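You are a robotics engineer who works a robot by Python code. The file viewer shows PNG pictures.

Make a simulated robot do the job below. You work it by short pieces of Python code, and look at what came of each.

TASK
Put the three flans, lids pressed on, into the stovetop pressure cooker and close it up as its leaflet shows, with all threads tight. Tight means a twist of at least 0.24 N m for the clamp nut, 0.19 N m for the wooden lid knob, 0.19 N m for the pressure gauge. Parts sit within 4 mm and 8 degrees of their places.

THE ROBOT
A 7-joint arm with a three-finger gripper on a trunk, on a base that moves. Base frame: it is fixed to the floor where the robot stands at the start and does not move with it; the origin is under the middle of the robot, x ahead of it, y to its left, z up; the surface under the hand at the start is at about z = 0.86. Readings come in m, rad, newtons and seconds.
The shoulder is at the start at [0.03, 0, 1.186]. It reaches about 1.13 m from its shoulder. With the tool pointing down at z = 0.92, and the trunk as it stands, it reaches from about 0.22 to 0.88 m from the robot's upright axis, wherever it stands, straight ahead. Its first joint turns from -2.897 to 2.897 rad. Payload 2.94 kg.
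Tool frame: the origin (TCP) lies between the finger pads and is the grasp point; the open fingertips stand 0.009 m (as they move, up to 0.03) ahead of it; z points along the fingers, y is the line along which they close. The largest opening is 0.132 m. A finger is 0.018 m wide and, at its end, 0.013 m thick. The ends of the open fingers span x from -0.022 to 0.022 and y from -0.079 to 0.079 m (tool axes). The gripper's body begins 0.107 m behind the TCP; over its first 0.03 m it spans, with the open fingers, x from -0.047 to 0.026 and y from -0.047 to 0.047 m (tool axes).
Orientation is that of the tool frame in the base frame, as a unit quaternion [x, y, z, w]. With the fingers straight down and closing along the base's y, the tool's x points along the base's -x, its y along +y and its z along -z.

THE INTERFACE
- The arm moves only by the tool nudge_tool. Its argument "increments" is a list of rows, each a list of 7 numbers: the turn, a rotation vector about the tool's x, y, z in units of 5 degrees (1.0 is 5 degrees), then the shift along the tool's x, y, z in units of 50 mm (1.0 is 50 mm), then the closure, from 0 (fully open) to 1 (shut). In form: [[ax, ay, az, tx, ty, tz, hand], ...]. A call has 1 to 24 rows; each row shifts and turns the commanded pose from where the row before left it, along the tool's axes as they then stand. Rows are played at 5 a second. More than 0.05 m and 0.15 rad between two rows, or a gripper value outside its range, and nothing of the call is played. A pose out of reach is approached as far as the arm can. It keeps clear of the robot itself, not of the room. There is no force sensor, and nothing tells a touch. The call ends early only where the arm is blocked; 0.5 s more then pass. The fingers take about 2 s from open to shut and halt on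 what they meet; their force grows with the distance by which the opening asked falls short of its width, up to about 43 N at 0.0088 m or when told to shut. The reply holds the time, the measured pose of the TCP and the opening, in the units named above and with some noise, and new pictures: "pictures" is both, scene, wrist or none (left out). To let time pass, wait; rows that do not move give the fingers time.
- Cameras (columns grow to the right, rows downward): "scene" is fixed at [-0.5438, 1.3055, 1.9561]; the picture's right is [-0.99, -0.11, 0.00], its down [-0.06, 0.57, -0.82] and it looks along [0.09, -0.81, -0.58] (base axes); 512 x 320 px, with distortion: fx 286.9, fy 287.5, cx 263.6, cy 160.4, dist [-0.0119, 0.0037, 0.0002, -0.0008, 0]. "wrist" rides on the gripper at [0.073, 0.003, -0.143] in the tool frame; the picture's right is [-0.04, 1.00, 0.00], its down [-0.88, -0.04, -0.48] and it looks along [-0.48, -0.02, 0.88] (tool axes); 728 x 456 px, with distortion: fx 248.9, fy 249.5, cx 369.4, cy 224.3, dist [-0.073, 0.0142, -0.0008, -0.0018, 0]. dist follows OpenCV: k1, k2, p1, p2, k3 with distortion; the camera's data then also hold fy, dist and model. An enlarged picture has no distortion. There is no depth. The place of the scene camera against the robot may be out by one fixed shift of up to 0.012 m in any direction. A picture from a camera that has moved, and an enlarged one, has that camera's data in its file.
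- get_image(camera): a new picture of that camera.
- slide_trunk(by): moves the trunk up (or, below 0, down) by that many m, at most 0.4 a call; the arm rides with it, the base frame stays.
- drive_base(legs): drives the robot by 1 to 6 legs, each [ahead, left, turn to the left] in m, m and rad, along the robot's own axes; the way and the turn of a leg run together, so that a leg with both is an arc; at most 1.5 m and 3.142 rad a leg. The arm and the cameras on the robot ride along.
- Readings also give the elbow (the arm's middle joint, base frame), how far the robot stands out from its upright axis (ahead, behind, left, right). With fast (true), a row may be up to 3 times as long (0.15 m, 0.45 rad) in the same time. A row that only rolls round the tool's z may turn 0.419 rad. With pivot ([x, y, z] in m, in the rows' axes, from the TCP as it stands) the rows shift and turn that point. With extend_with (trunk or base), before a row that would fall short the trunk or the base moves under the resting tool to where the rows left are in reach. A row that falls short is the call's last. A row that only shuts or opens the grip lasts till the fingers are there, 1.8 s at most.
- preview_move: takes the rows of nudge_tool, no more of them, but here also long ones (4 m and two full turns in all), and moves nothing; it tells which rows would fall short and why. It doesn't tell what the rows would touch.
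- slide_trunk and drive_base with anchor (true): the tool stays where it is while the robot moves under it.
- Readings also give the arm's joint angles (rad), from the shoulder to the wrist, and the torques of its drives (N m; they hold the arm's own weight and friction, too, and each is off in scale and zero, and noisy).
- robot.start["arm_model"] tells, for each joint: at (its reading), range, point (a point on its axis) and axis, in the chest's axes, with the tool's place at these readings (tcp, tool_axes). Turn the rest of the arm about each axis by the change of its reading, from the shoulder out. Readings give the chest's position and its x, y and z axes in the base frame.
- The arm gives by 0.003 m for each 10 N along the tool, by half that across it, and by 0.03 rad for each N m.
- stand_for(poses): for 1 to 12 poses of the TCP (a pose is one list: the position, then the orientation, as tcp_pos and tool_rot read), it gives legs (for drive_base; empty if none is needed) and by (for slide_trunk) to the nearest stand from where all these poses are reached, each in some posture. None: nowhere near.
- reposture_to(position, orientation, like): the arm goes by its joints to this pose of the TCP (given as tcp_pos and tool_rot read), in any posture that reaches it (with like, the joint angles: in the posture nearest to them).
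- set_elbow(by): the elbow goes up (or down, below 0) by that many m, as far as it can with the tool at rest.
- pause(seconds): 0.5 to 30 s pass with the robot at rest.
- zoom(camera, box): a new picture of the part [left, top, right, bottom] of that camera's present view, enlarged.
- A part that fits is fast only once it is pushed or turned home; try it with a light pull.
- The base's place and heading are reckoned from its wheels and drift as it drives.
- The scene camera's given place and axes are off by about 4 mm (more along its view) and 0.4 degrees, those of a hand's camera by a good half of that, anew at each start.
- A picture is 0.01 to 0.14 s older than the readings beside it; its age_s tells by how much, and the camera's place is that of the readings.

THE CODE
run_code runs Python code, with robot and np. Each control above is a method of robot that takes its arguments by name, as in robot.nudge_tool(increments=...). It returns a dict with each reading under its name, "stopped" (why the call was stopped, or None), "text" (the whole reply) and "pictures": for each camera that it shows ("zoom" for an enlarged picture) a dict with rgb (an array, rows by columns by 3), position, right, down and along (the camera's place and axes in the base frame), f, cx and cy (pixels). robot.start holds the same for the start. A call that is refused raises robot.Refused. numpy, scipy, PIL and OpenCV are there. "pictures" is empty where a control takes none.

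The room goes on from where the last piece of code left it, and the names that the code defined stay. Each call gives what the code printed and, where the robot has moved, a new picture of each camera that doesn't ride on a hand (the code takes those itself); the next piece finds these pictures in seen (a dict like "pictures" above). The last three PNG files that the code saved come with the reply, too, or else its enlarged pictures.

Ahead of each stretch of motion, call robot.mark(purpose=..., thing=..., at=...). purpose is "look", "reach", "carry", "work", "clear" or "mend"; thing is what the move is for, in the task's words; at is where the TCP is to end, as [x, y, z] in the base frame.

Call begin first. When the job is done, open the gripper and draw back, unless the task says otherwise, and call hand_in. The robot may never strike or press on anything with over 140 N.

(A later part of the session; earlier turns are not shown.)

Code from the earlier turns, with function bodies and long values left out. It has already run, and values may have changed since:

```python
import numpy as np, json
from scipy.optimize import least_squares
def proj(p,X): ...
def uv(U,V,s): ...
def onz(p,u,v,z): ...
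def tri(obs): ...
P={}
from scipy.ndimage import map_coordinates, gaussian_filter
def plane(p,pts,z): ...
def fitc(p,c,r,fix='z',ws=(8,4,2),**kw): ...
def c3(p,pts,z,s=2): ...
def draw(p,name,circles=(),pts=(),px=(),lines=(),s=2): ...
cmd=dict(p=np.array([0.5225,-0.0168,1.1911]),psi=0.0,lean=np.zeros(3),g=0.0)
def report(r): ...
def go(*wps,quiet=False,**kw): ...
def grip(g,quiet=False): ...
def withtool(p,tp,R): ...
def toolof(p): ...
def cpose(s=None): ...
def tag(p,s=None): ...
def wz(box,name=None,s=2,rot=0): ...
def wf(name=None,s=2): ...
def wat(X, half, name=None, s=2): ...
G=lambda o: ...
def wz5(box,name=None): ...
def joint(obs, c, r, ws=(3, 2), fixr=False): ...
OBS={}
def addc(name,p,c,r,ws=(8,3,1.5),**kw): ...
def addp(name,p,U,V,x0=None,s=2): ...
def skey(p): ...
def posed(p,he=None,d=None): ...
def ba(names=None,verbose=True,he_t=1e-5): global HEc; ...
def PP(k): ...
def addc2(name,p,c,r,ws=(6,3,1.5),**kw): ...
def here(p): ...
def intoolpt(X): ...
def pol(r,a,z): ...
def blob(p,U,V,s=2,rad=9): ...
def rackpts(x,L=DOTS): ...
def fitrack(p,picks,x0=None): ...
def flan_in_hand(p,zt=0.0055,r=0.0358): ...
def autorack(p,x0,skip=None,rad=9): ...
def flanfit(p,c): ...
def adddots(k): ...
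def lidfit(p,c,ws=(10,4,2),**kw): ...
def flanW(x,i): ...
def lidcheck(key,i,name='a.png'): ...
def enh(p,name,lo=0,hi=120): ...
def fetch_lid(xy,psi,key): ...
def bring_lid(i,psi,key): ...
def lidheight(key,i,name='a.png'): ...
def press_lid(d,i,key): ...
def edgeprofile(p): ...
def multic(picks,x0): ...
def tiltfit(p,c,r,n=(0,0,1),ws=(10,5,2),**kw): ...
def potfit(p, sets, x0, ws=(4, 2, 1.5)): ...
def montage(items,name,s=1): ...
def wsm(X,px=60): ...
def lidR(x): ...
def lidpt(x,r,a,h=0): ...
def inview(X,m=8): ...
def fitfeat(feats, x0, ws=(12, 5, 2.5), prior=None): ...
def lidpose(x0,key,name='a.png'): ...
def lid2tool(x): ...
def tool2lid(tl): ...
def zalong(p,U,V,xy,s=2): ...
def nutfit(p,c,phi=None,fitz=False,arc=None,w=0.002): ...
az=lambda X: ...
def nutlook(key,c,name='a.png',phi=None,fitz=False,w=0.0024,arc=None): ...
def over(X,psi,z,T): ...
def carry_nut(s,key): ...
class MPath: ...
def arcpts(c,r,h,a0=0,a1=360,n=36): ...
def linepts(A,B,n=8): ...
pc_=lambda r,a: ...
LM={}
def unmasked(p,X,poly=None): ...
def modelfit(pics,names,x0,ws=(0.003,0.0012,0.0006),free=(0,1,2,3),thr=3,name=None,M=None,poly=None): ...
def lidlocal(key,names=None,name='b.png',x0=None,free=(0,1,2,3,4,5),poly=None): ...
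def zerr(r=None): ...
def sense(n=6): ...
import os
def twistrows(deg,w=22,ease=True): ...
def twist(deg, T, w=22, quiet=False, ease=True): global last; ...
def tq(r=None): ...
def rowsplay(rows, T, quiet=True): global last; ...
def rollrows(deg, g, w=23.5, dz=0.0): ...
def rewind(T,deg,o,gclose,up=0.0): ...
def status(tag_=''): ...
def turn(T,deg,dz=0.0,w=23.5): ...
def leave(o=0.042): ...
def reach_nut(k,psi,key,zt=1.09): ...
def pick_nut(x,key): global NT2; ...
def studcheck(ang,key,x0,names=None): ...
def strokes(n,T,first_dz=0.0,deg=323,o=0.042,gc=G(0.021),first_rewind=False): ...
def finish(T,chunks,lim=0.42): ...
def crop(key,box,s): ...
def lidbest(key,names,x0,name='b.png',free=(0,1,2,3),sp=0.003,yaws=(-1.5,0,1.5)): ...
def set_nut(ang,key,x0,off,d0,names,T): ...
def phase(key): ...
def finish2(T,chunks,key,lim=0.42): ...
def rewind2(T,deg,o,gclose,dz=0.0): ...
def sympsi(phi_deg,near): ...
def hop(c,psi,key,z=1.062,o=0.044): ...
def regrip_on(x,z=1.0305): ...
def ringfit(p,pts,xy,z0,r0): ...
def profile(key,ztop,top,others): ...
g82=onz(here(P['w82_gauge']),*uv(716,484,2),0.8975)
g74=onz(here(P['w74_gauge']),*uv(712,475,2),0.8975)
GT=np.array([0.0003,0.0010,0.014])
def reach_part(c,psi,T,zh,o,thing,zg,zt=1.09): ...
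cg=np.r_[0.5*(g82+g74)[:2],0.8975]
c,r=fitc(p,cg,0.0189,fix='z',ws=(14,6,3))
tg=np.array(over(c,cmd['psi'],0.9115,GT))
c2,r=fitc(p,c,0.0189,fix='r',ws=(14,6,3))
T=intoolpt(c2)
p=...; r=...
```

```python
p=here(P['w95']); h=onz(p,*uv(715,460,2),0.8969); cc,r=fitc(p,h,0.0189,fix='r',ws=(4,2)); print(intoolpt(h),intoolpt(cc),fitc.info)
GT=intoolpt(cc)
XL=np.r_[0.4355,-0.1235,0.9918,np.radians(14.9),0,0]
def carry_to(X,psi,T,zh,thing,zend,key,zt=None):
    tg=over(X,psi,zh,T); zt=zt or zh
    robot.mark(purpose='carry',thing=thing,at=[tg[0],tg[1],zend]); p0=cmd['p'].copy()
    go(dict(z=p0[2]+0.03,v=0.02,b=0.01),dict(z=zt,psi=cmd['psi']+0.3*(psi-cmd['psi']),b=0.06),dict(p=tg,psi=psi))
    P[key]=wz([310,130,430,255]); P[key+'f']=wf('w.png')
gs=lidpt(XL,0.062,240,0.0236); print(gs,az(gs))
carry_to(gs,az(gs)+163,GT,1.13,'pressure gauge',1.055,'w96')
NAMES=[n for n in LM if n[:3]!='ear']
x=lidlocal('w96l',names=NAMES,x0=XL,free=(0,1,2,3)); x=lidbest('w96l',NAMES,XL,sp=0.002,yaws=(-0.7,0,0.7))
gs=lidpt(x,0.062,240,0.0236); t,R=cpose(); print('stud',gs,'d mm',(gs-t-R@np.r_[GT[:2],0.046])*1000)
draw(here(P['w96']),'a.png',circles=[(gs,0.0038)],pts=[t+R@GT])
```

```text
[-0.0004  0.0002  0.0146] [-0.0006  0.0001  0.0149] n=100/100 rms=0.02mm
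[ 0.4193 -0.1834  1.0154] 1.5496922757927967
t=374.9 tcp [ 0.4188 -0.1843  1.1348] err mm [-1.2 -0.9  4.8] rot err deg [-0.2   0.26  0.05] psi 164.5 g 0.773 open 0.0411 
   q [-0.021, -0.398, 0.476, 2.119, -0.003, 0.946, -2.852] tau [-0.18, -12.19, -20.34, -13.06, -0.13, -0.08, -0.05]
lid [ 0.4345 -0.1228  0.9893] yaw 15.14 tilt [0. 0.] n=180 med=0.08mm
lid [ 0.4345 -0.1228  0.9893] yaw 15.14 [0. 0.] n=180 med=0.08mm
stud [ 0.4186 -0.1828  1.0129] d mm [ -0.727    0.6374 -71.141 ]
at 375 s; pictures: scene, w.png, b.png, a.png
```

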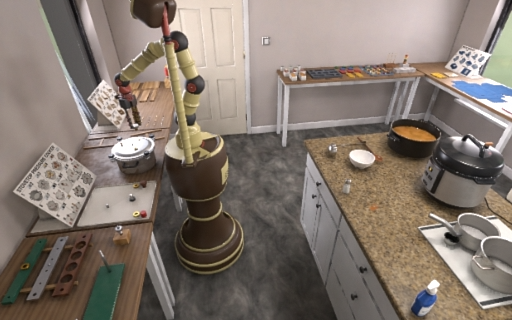

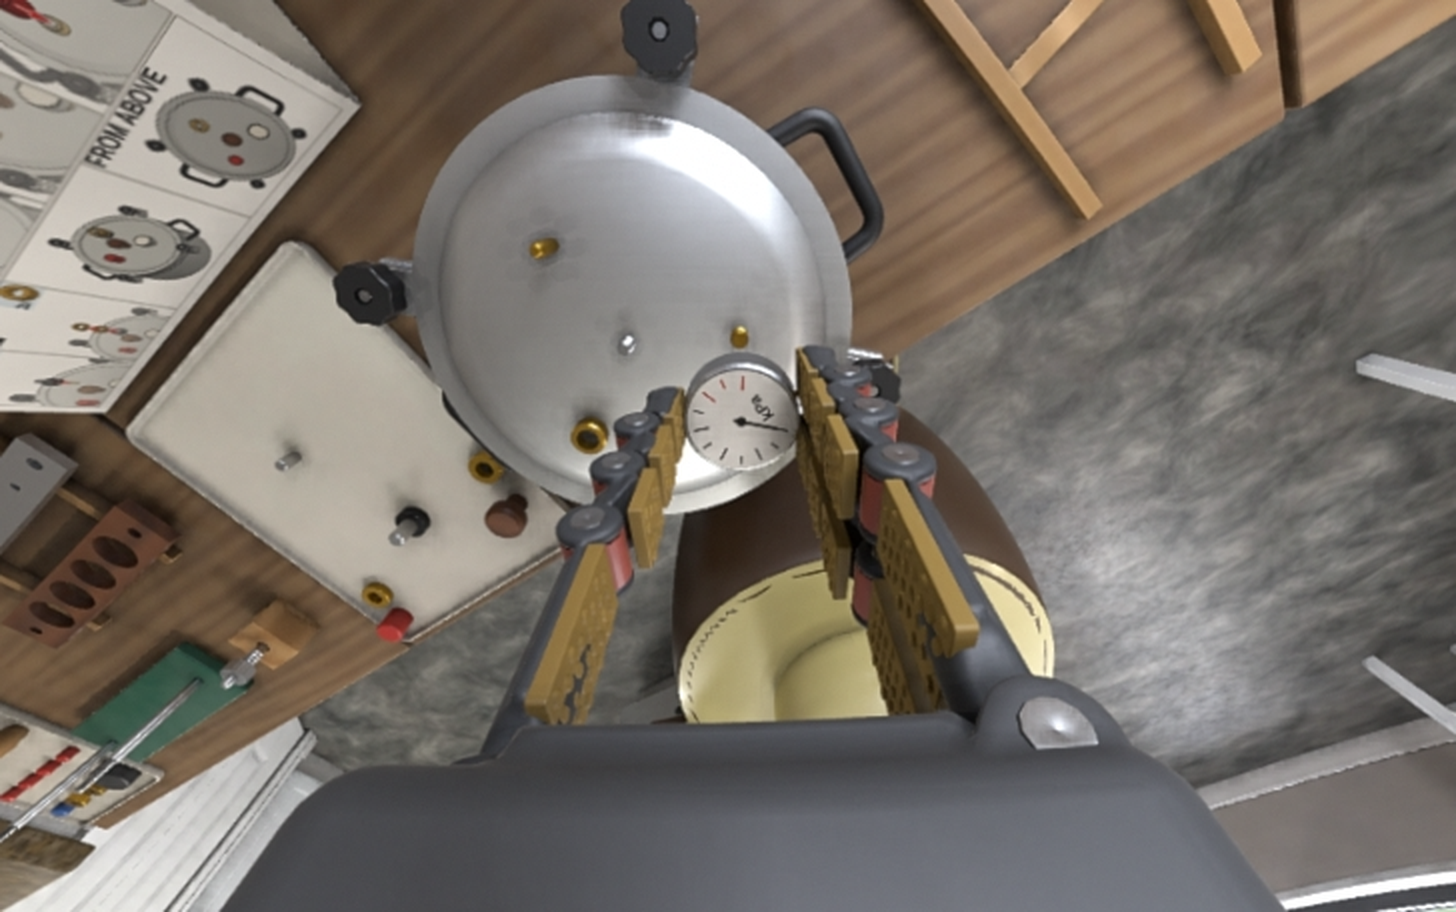

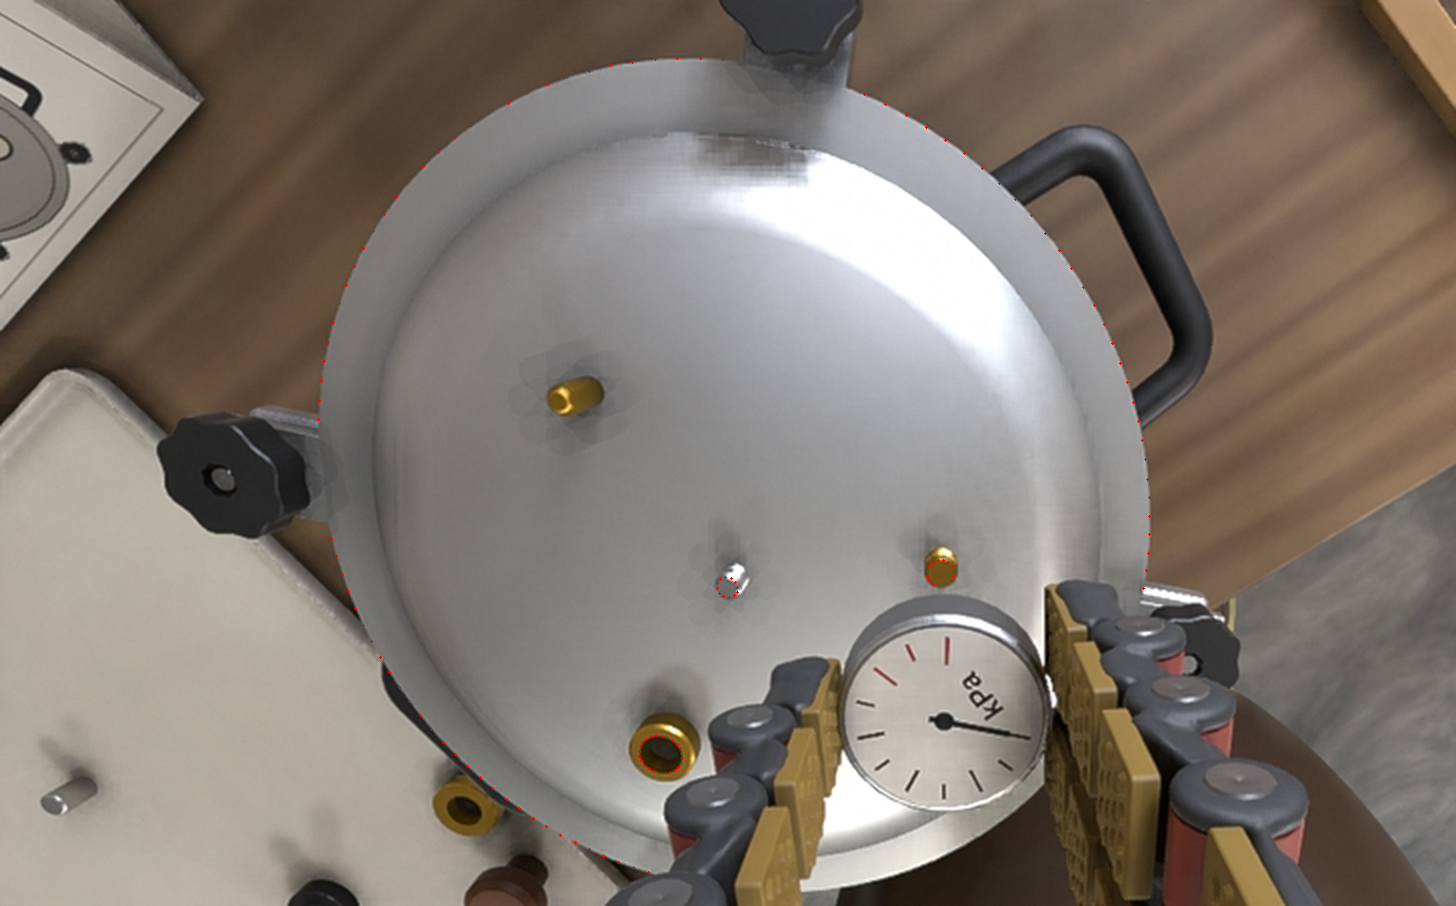

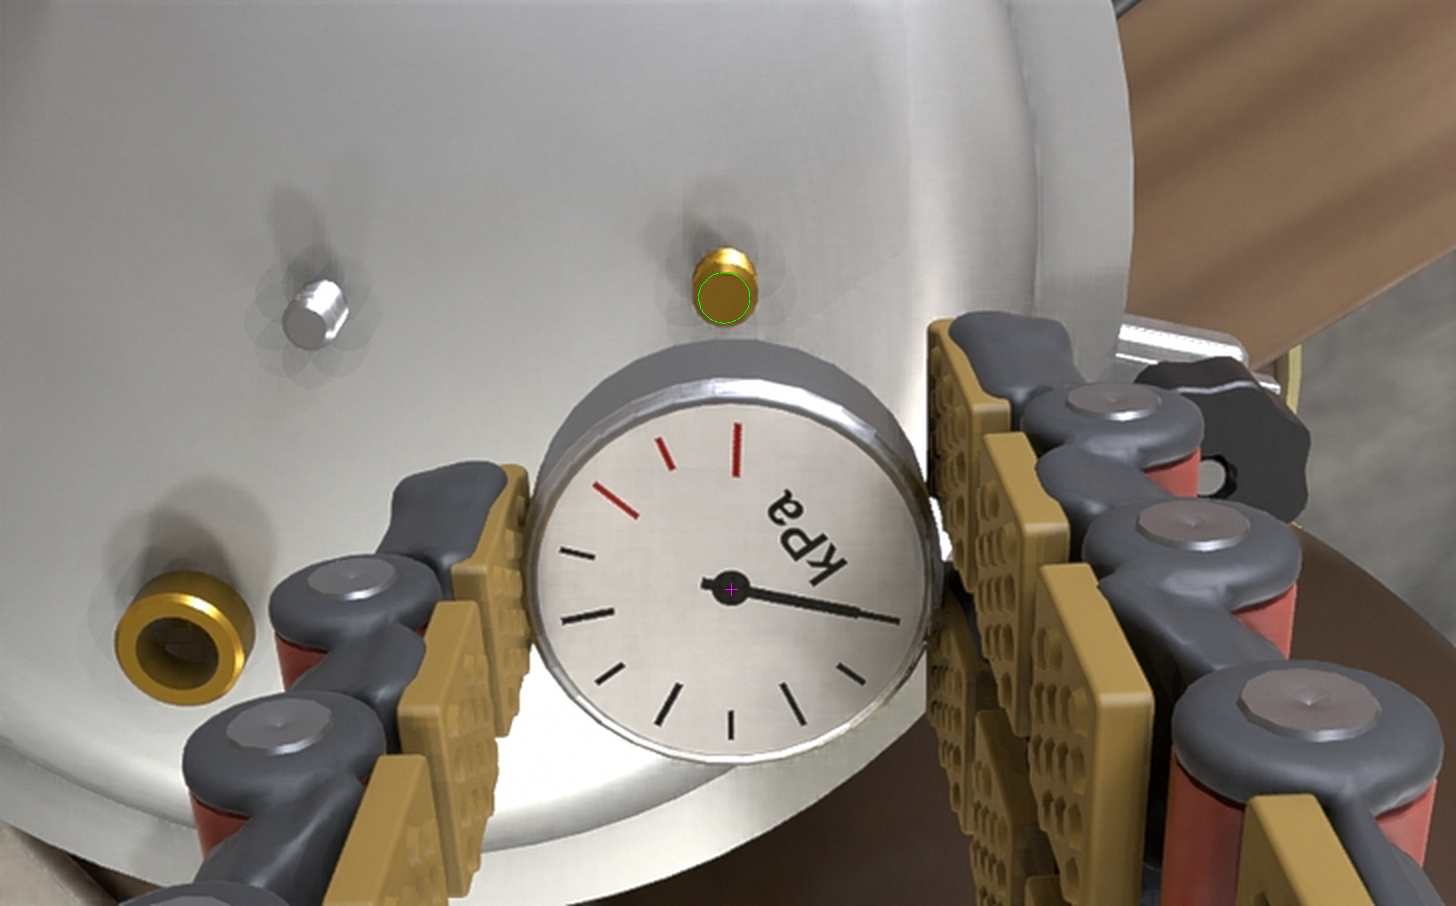

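```python
XG=x.copy(); tg=cmd['p']+np.r_[-0.0004,0.0006,0]; go(dict(p=[tg[0],tg[1],1.066],v=0.025))
NAMES=[n for n in NAMES if n!='gst']
x=lidlocal('w97l',names=NAMES,x0=XG+np.r_[0,0,0.001,0,0,0],free=(0,1,2,3))
gs=lidpt(x,0.062,240,0.0236); t,R=cpose(); d=gs-t-R@np.r_[GT[:2],0.0463]; print('stud',gs,'d mm',d*1000)
```

```text
t=376.0 tcp [ 0.4184 -0.1827  1.0689] err mm [-1.2  0.1  2.9] rot err deg [-0.21  0.14 -0.06] psi 164.5 g 0.773 open 0.0411 
   q [-0.026, -0.346, 0.567, 2.152, -0.005, 0.771, -2.845] tau [0.73, -12.23, -20.29, -12.14, -0.12, -0.07, -0.1]
lid [ 0.4347 -0.1237  0.9905] yaw 15.25 tilt [0. 0.] n=161 med=0.10mm
stud [ 0.4189 -0.1837  1.0141] d mm [ 0.0134 -0.8971 -5.5654]
at 376 s; pictures: scene, b.png
```

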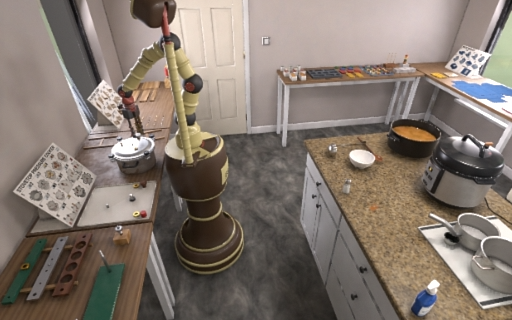

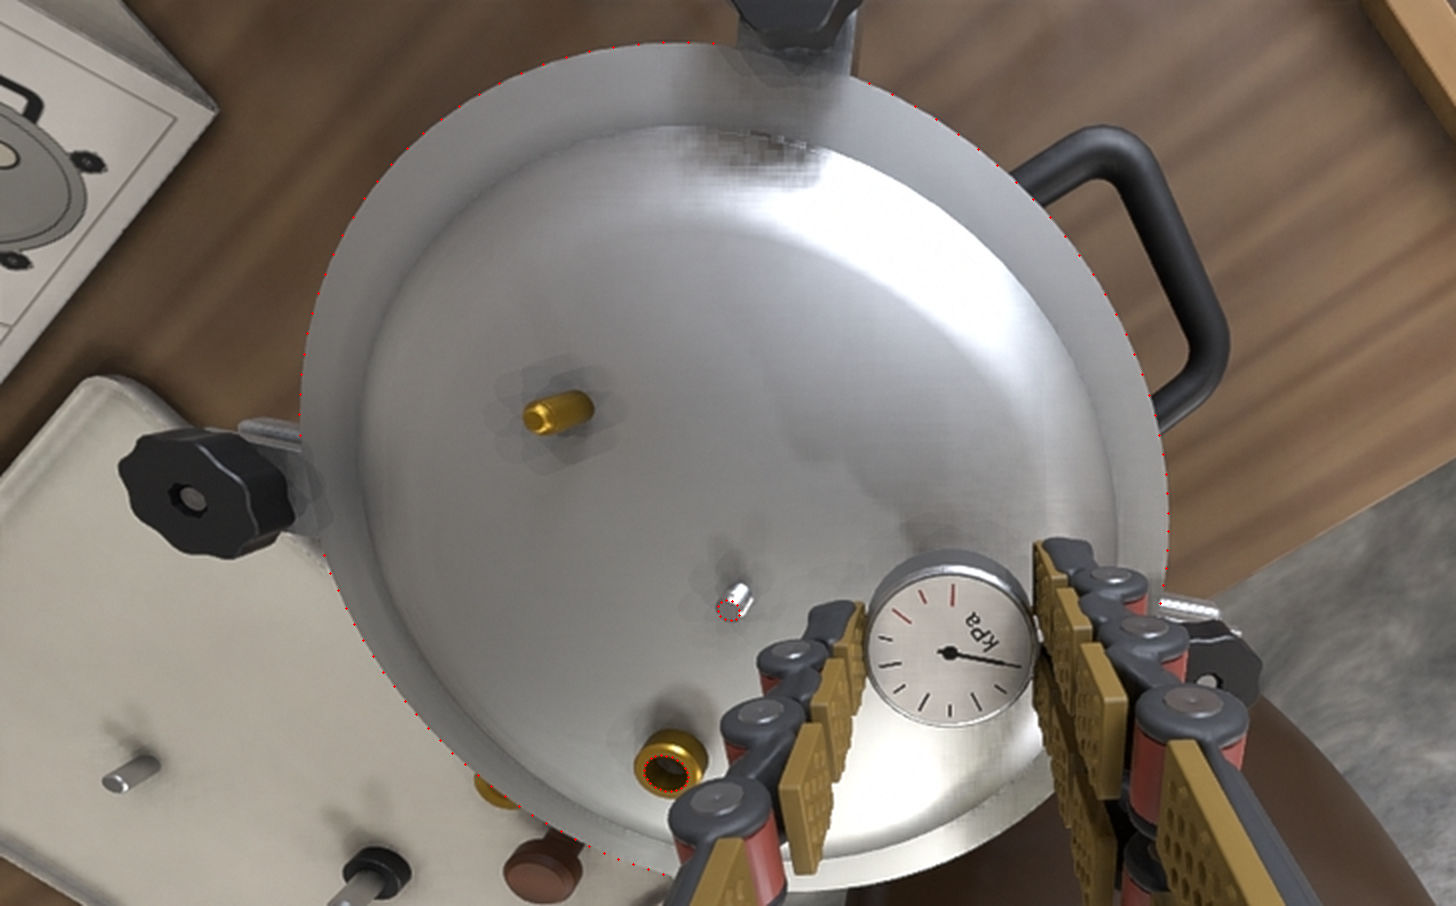

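```python
XG=x.copy(); tg=cmd['p']+np.r_[0,-0.0005,0]
go(dict(p=[tg[0],tg[1],1.062],v=0.004,b=0.001),dict(z=1.0545,v=0.004))
def depth(key,x0,T,zb,r,ang,h,names):
    x=lidlocal(key,names=names,x0=x0,free=(0,1,2,3)); s=lidpt(x,r,ang,h); t,R=cpose(); d=s-t-R@np.r_[T[:2],zb]; print('stud top - part bottom mm',(d*1000).round(1),'push mm %.1f'%((x0[2]-x[2])*1000)); return x,d
x,d=depth('w98l',XG,GT,0.0463,0.062,240,0.0236,NAMES)
P['w98']=wsm(cpose()[0]+cpose()[1]@GT,60); p=here(P['w98']); cc,r=fitc(p,cpose()[0]+cpose()[1]@GT,0.0189,fix='r',ws=(4,2)); print(intoolpt(cc),fitc.info); draw(p,'a.png',px=fitc.e[::3])
```

```text
t=377.0 tcp [ 0.4184 -0.1854  1.0598] err mm [-1.2 -2.1  5.3] rot err deg [-0.1   0.13 -0.06] psi 164.5 g 0.773 open 0.0411 
   q [-0.021, -0.337, 0.579, 2.154, -0.003, 0.745, -2.85] tau [0.81, -10.43, -16.34, -9.19, -0.21, -0.03, -0.05]
lid [ 0.4344 -0.1231  0.9881] yaw 14.98 tilt [0. 0.] n=161 med=0.10mm
stud top - part bottom mm [-0.5  0.3  3.5] push mm 2.5
[-0.0004  0.0001  0.0145] n=114/114 rms=0.06mm
at 377 s; pictures: scene, b.png, a.png
```

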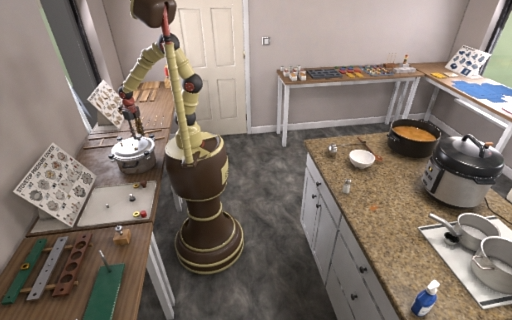

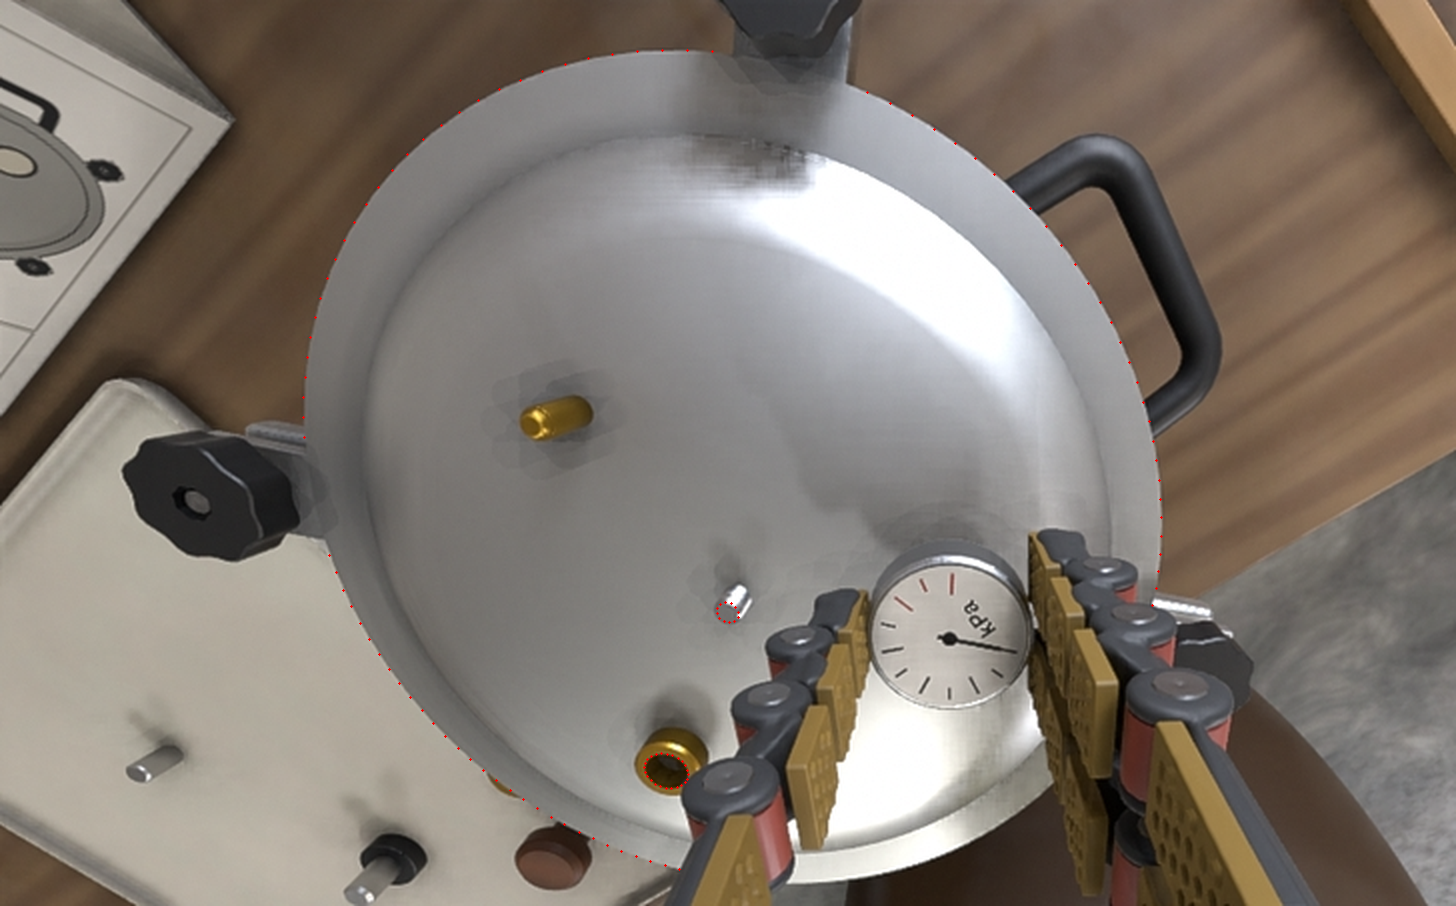

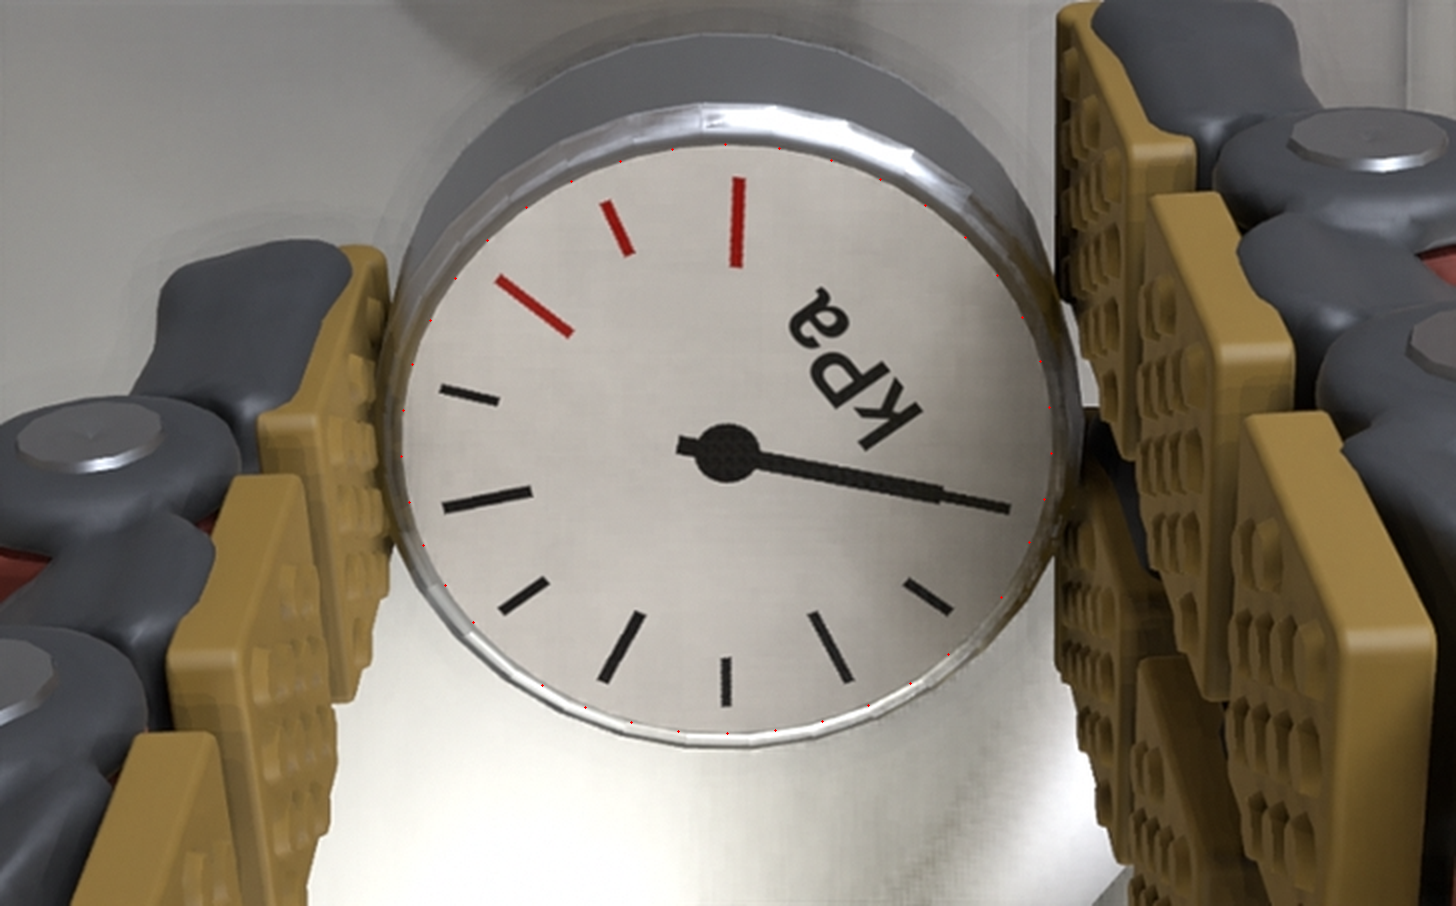

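```python
def gaugelook(key,name='a.png'):
    t,R=cpose(); P[key]=wsm(t+R@GT,60); p=here(P[key]); best=None
    for dz in (-0.002,0,0.002,0.004):
        try:
            cc,r=fitc(p,t+R@(GT+np.r_[0,0,dz]),0.0189,fix='r',ws=(5,2)); n=len(fitc.e)
            if best is None or n>best[0]: best=(n,cc,fitc.e.copy(),fitc.info)
        except Exception as e: pass
    n,cc,e,info=best; T=intoolpt(cc)
    # needle angle in the hand
    img=np.asarray(p['rgb']).astype(float).mean(2); a=np.radians(np.arange(0,360,0.5)); v=np.zeros(len(a))
    for rr in np.linspace(0.005,0.011,7):
        q=proj(p,cc+rr*np.c_[np.cos(a),np.sin(a),0*a]); v+=map_coordinates(img,q[:,::-1].T,order=1)
    v=gaussian_filter(v,3,mode='wrap'); ang=np.degrees(a[np.argmin(v)])
    print('  gauge in tool',(T*1000).round(1),info,'needle abs %.1f rel %.1f'%(ang,(ang-cmd['psi'])%360)); draw(p,name,px=e[::3]); return T
robot.mark(purpose='work',thing='pressure gauge',at=[float(cmd['p'][0]),float(cmd['p'][1]),1.0535])
gaugelook('w99')
t7,e=turn(GT,200,dz=0.001)
if e<0.7: turn(GT,126)
T=gaugelook('w100'); x,d=depth('w100l',XG,T,T[2]+0.0314,0.062,240,0.0236,NAMES)
```

```text
gauge in tool [-0.4  0.1 14.5] n=114/114 rms=0.06mm needle abs 240.5 rel 76.0
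turn 200 t=379.4 psi -35.5 tau7 -0.18 lag 0.43 zerr 5.6 z 1.0535 j7 0.63 open 0.0411
turn 126 t=381.1 psi -161.5 tau7 -0.03 lag 0.45 zerr 4.1 z 1.0535 j7 2.84 open 0.0411
  gauge in tool [-0.3  0.1 14.3] n=109/109 rms=0.05mm needle abs 274.5 rel 76.0
lid [ 0.4344 -0.1234  0.9883] yaw 14.52 tilt [0. 0.] n=136 med=0.08mm
stud top - part bottom mm [-1.2  0.1  4.1] push mm 2.2
at 381 s; pictures: scene, a.png, b.png
```

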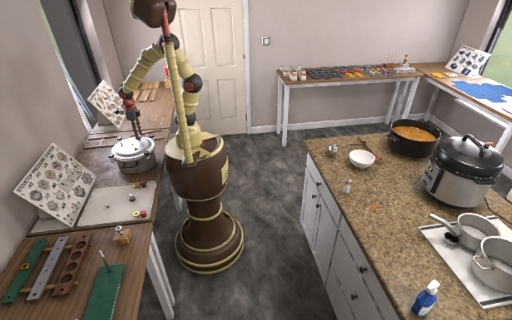

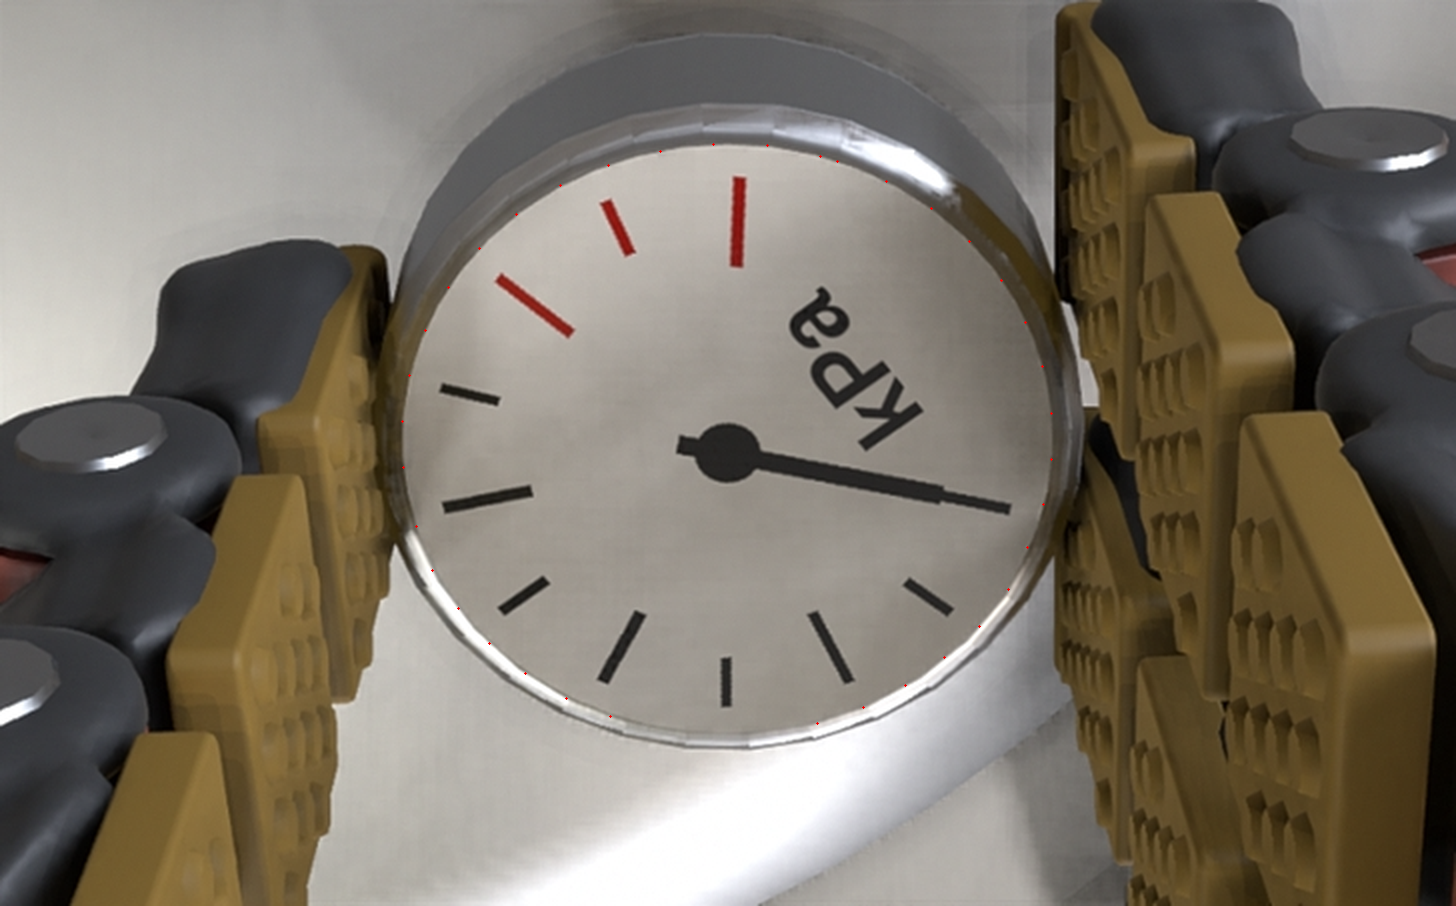

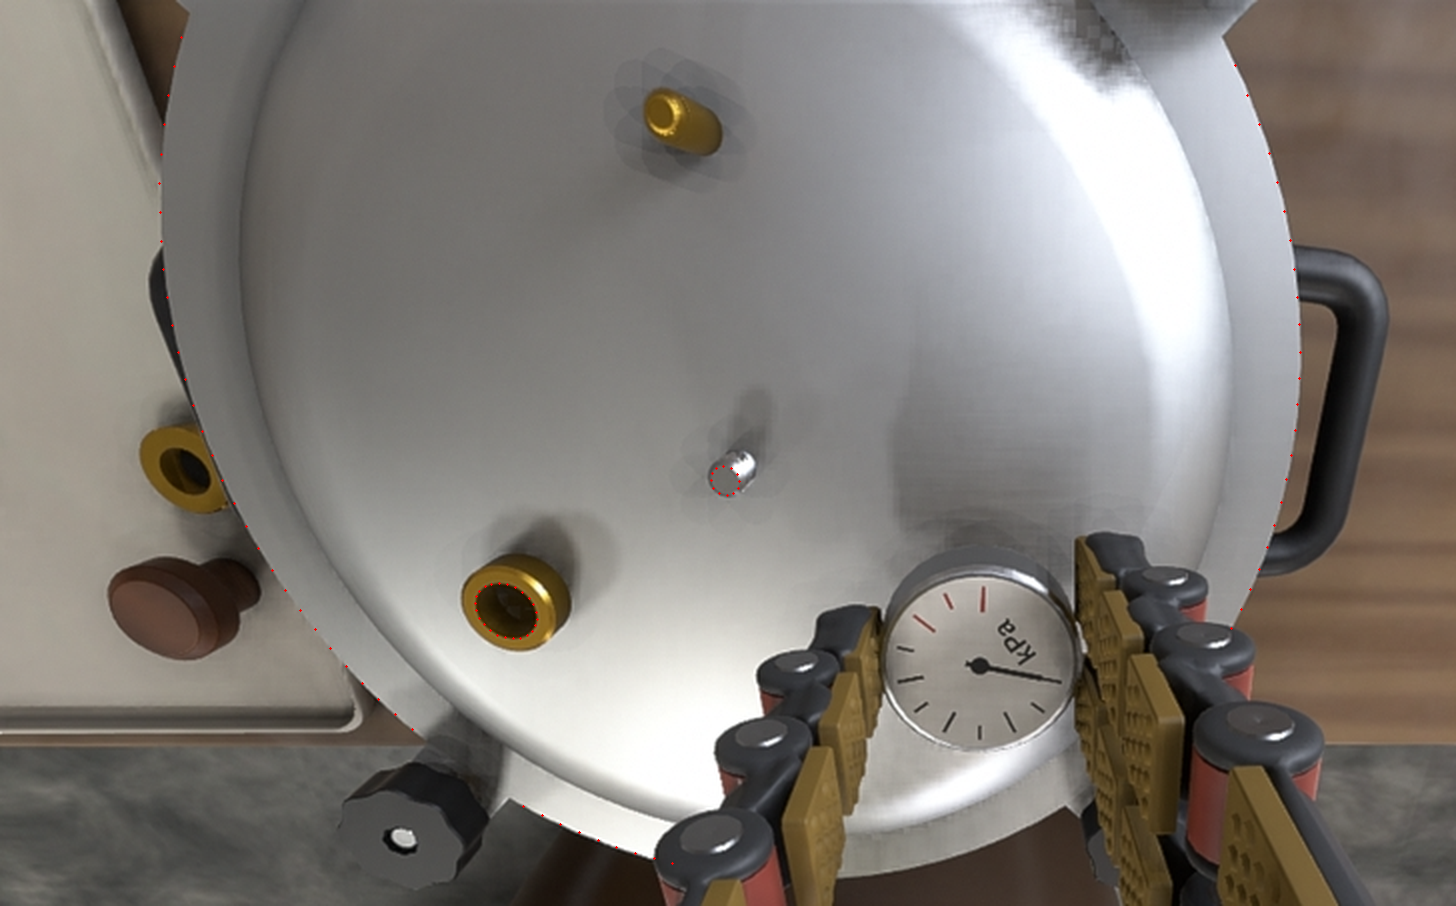

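```python
GP=np.array([-0.0002,0.0001,0.0145])
strokes(2,GP,deg=326,o=0.050,gc=G(0.030),first_rewind=True)
GT0=GT.copy(); GT=GT0+np.r_[0,0,0.002]
T=gaugelook('w101'); x,d=depth('w101l',XG,T,T[2]+0.032,0.062,240,0.0236,NAMES); os.remove('b.png')
```

```text
turn 326 t=390.8 psi -161.5 tau7 -0.15 lag 0.09 zerr 2.6 z 1.0535 j7 2.84 open 0.0408
turn 326 t=400.3 psi -161.5 tau7 0.03 lag -0.13 zerr 3.6 z 1.0535 j7 2.84 open 0.0412
  gauge in tool [-0.2  0.2 15. ] n=109/109 rms=0.05mm needle abs 342.0 rel 143.5
lid [ 0.4337 -0.1234  0.9904] yaw 14.77 tilt [0. 0.] n=132 med=0.07mm
stud top - part bottom mm [-1.8 -0.   7.4] push mm 0.2
at 400 s; pictures: scene, a.png
```

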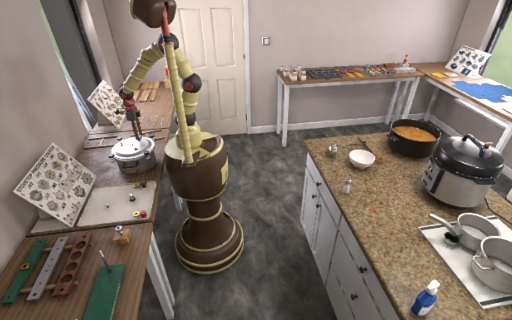

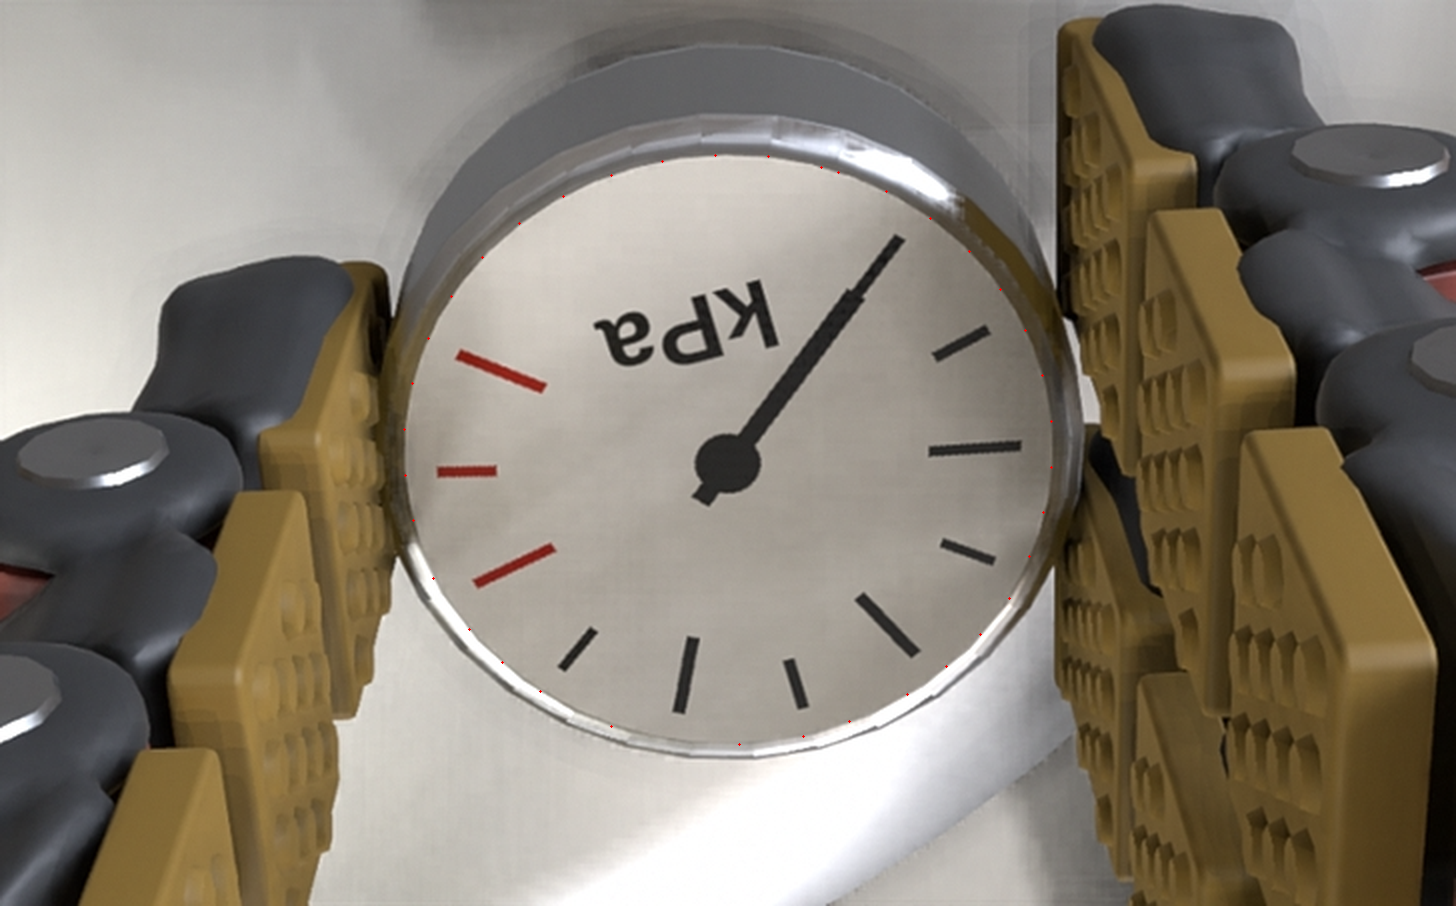

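```python
def finish3(T,chunks,look,key,lim=0.38):
    for i,d in enumerate(chunks):
        t7,e=turn(T,d); est=0.5*((t7+0.06)+np.radians(e-0.15)/0.03); print('   est %.2f Nm'%est)
        if look: look(key+'_%d'%i)
        if est>lim: return True
    return False
rewind(GP,326,0.050,G(0.030))
done=finish3(GP,(220,106),gaugelook,'w102')
if not done:
    rewind(GP,326,0.050,G(0.030)); done=finish3(GP,(70,50,45,40,35,30,28,28),gaugelook,'w103')
print(done)
T=gaugelook('w104')
```

```text
turn 220 t=408.3 psi -55.5 tau7 0.68 lag 1.45 zerr 1.8 z 1.0535 j7 0.96 open 0.0407
   est 0.75 Nm
  gauge in tool [ 0.6  0.3 14.7] n=96/96 rms=0.06mm needle abs 237.0 rel 292.5
True
  gauge in tool [ 0.6  0.3 14.7] n=97/97 rms=0.07mm needle abs 237.0 rel 292.5
at 408 s; pictures: scene, a.png
```

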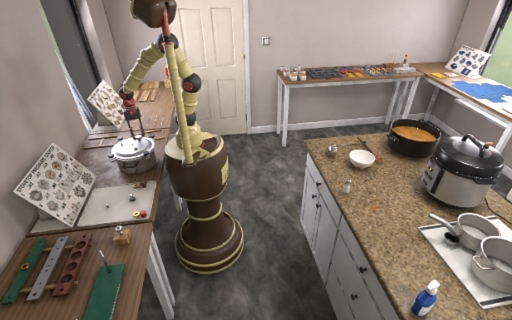

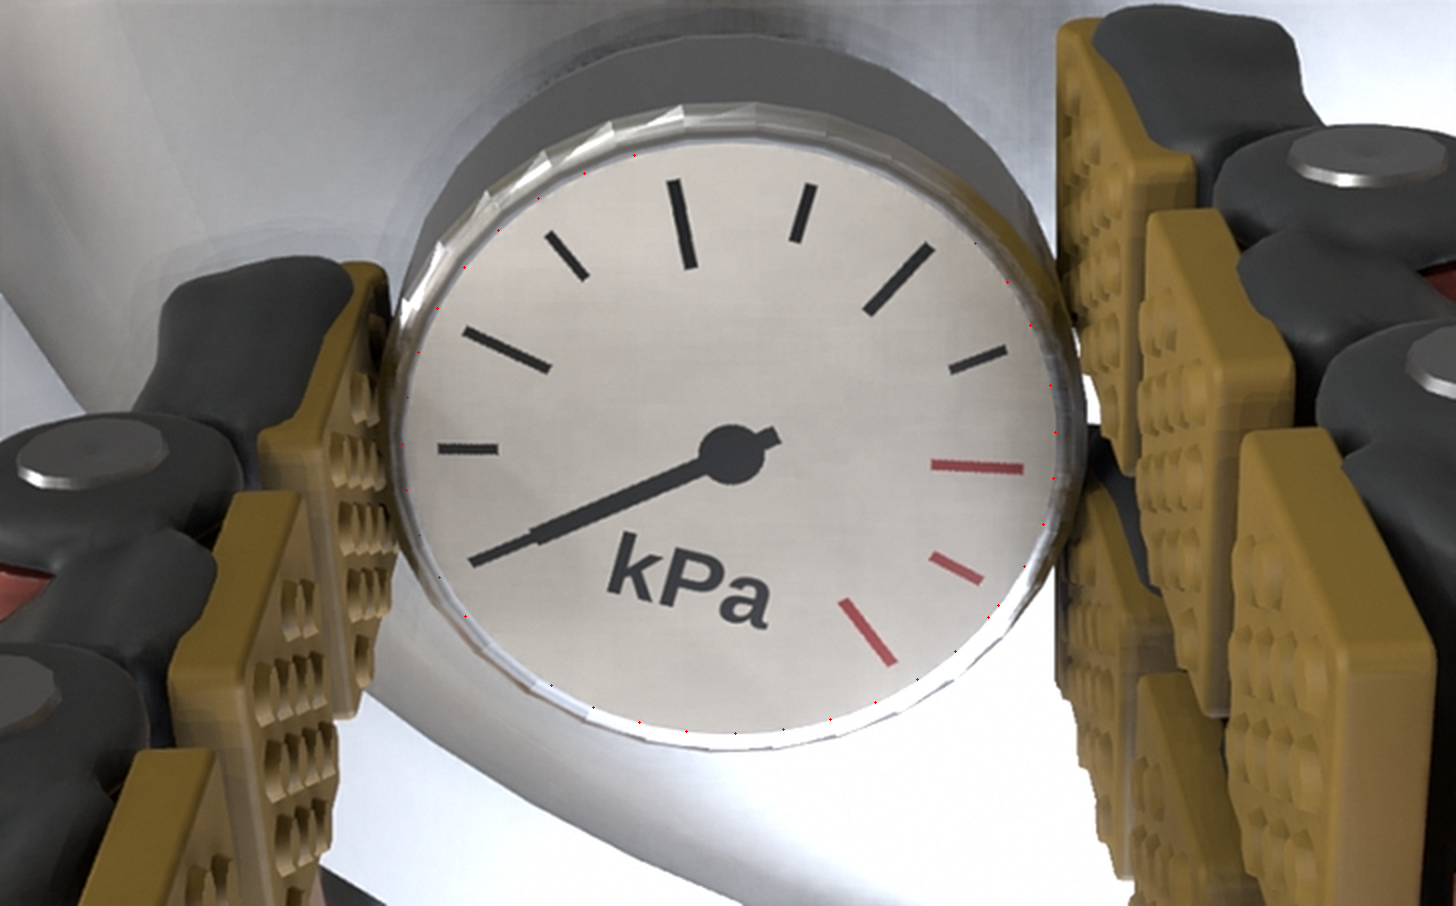

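```python
robot.mark(purpose='clear',thing='pressure gauge',at=[float(cmd['p'][0]),float(cmd['p'][1]),1.10]); grip(G(0.050),quiet=True)
x=lidlocal('w105l',names=NAMES,x0=XL,free=(0,1,2,3)); x=lidbest('w105l',NAMES,XL,sp=0.003,yaws=(-2,-1,0,1))
KT=np.array([0.0,0.0003,0.0135]); ck=np.array([0.2915,0.0945,0.9016])
reach_part(ck,30,KT,0.955,0.050,'wooden lid knob',0.915,zt=1.10)
P['w106']=wsm(ck,50); P['w106f']=wf('w.png'); p=here(P['w106']); draw(p,'a.png',circles=[(ck,0.0146),(ck-np.r_[0,0,0.0043],0.019)])
```

```text
lid [ 0.4352 -0.1235  0.9904] yaw 13.51 tilt [0. 0.] n=124 med=0.08mm
lid [ 0.4352 -0.1235  0.9904] yaw 13.51 [0. 0.] n=124 med=0.07mm
t=412.2 tcp [0.287  0.0923 0.9582] err mm [-4.7 -2.   3.2] rot err deg [-0.09  0.33 -0.09] psi 30.0 g 0.621 open 0.0498 
   q [-0.951, -0.136, 0.672, 2.128, 0.007, 0.48, 0.421] tau [0.77, -17.9, -20.98, -8.17, 0.03, -0.07, -0.11]
at 412 s; pictures: scene, b.png, w.png, a.png
```

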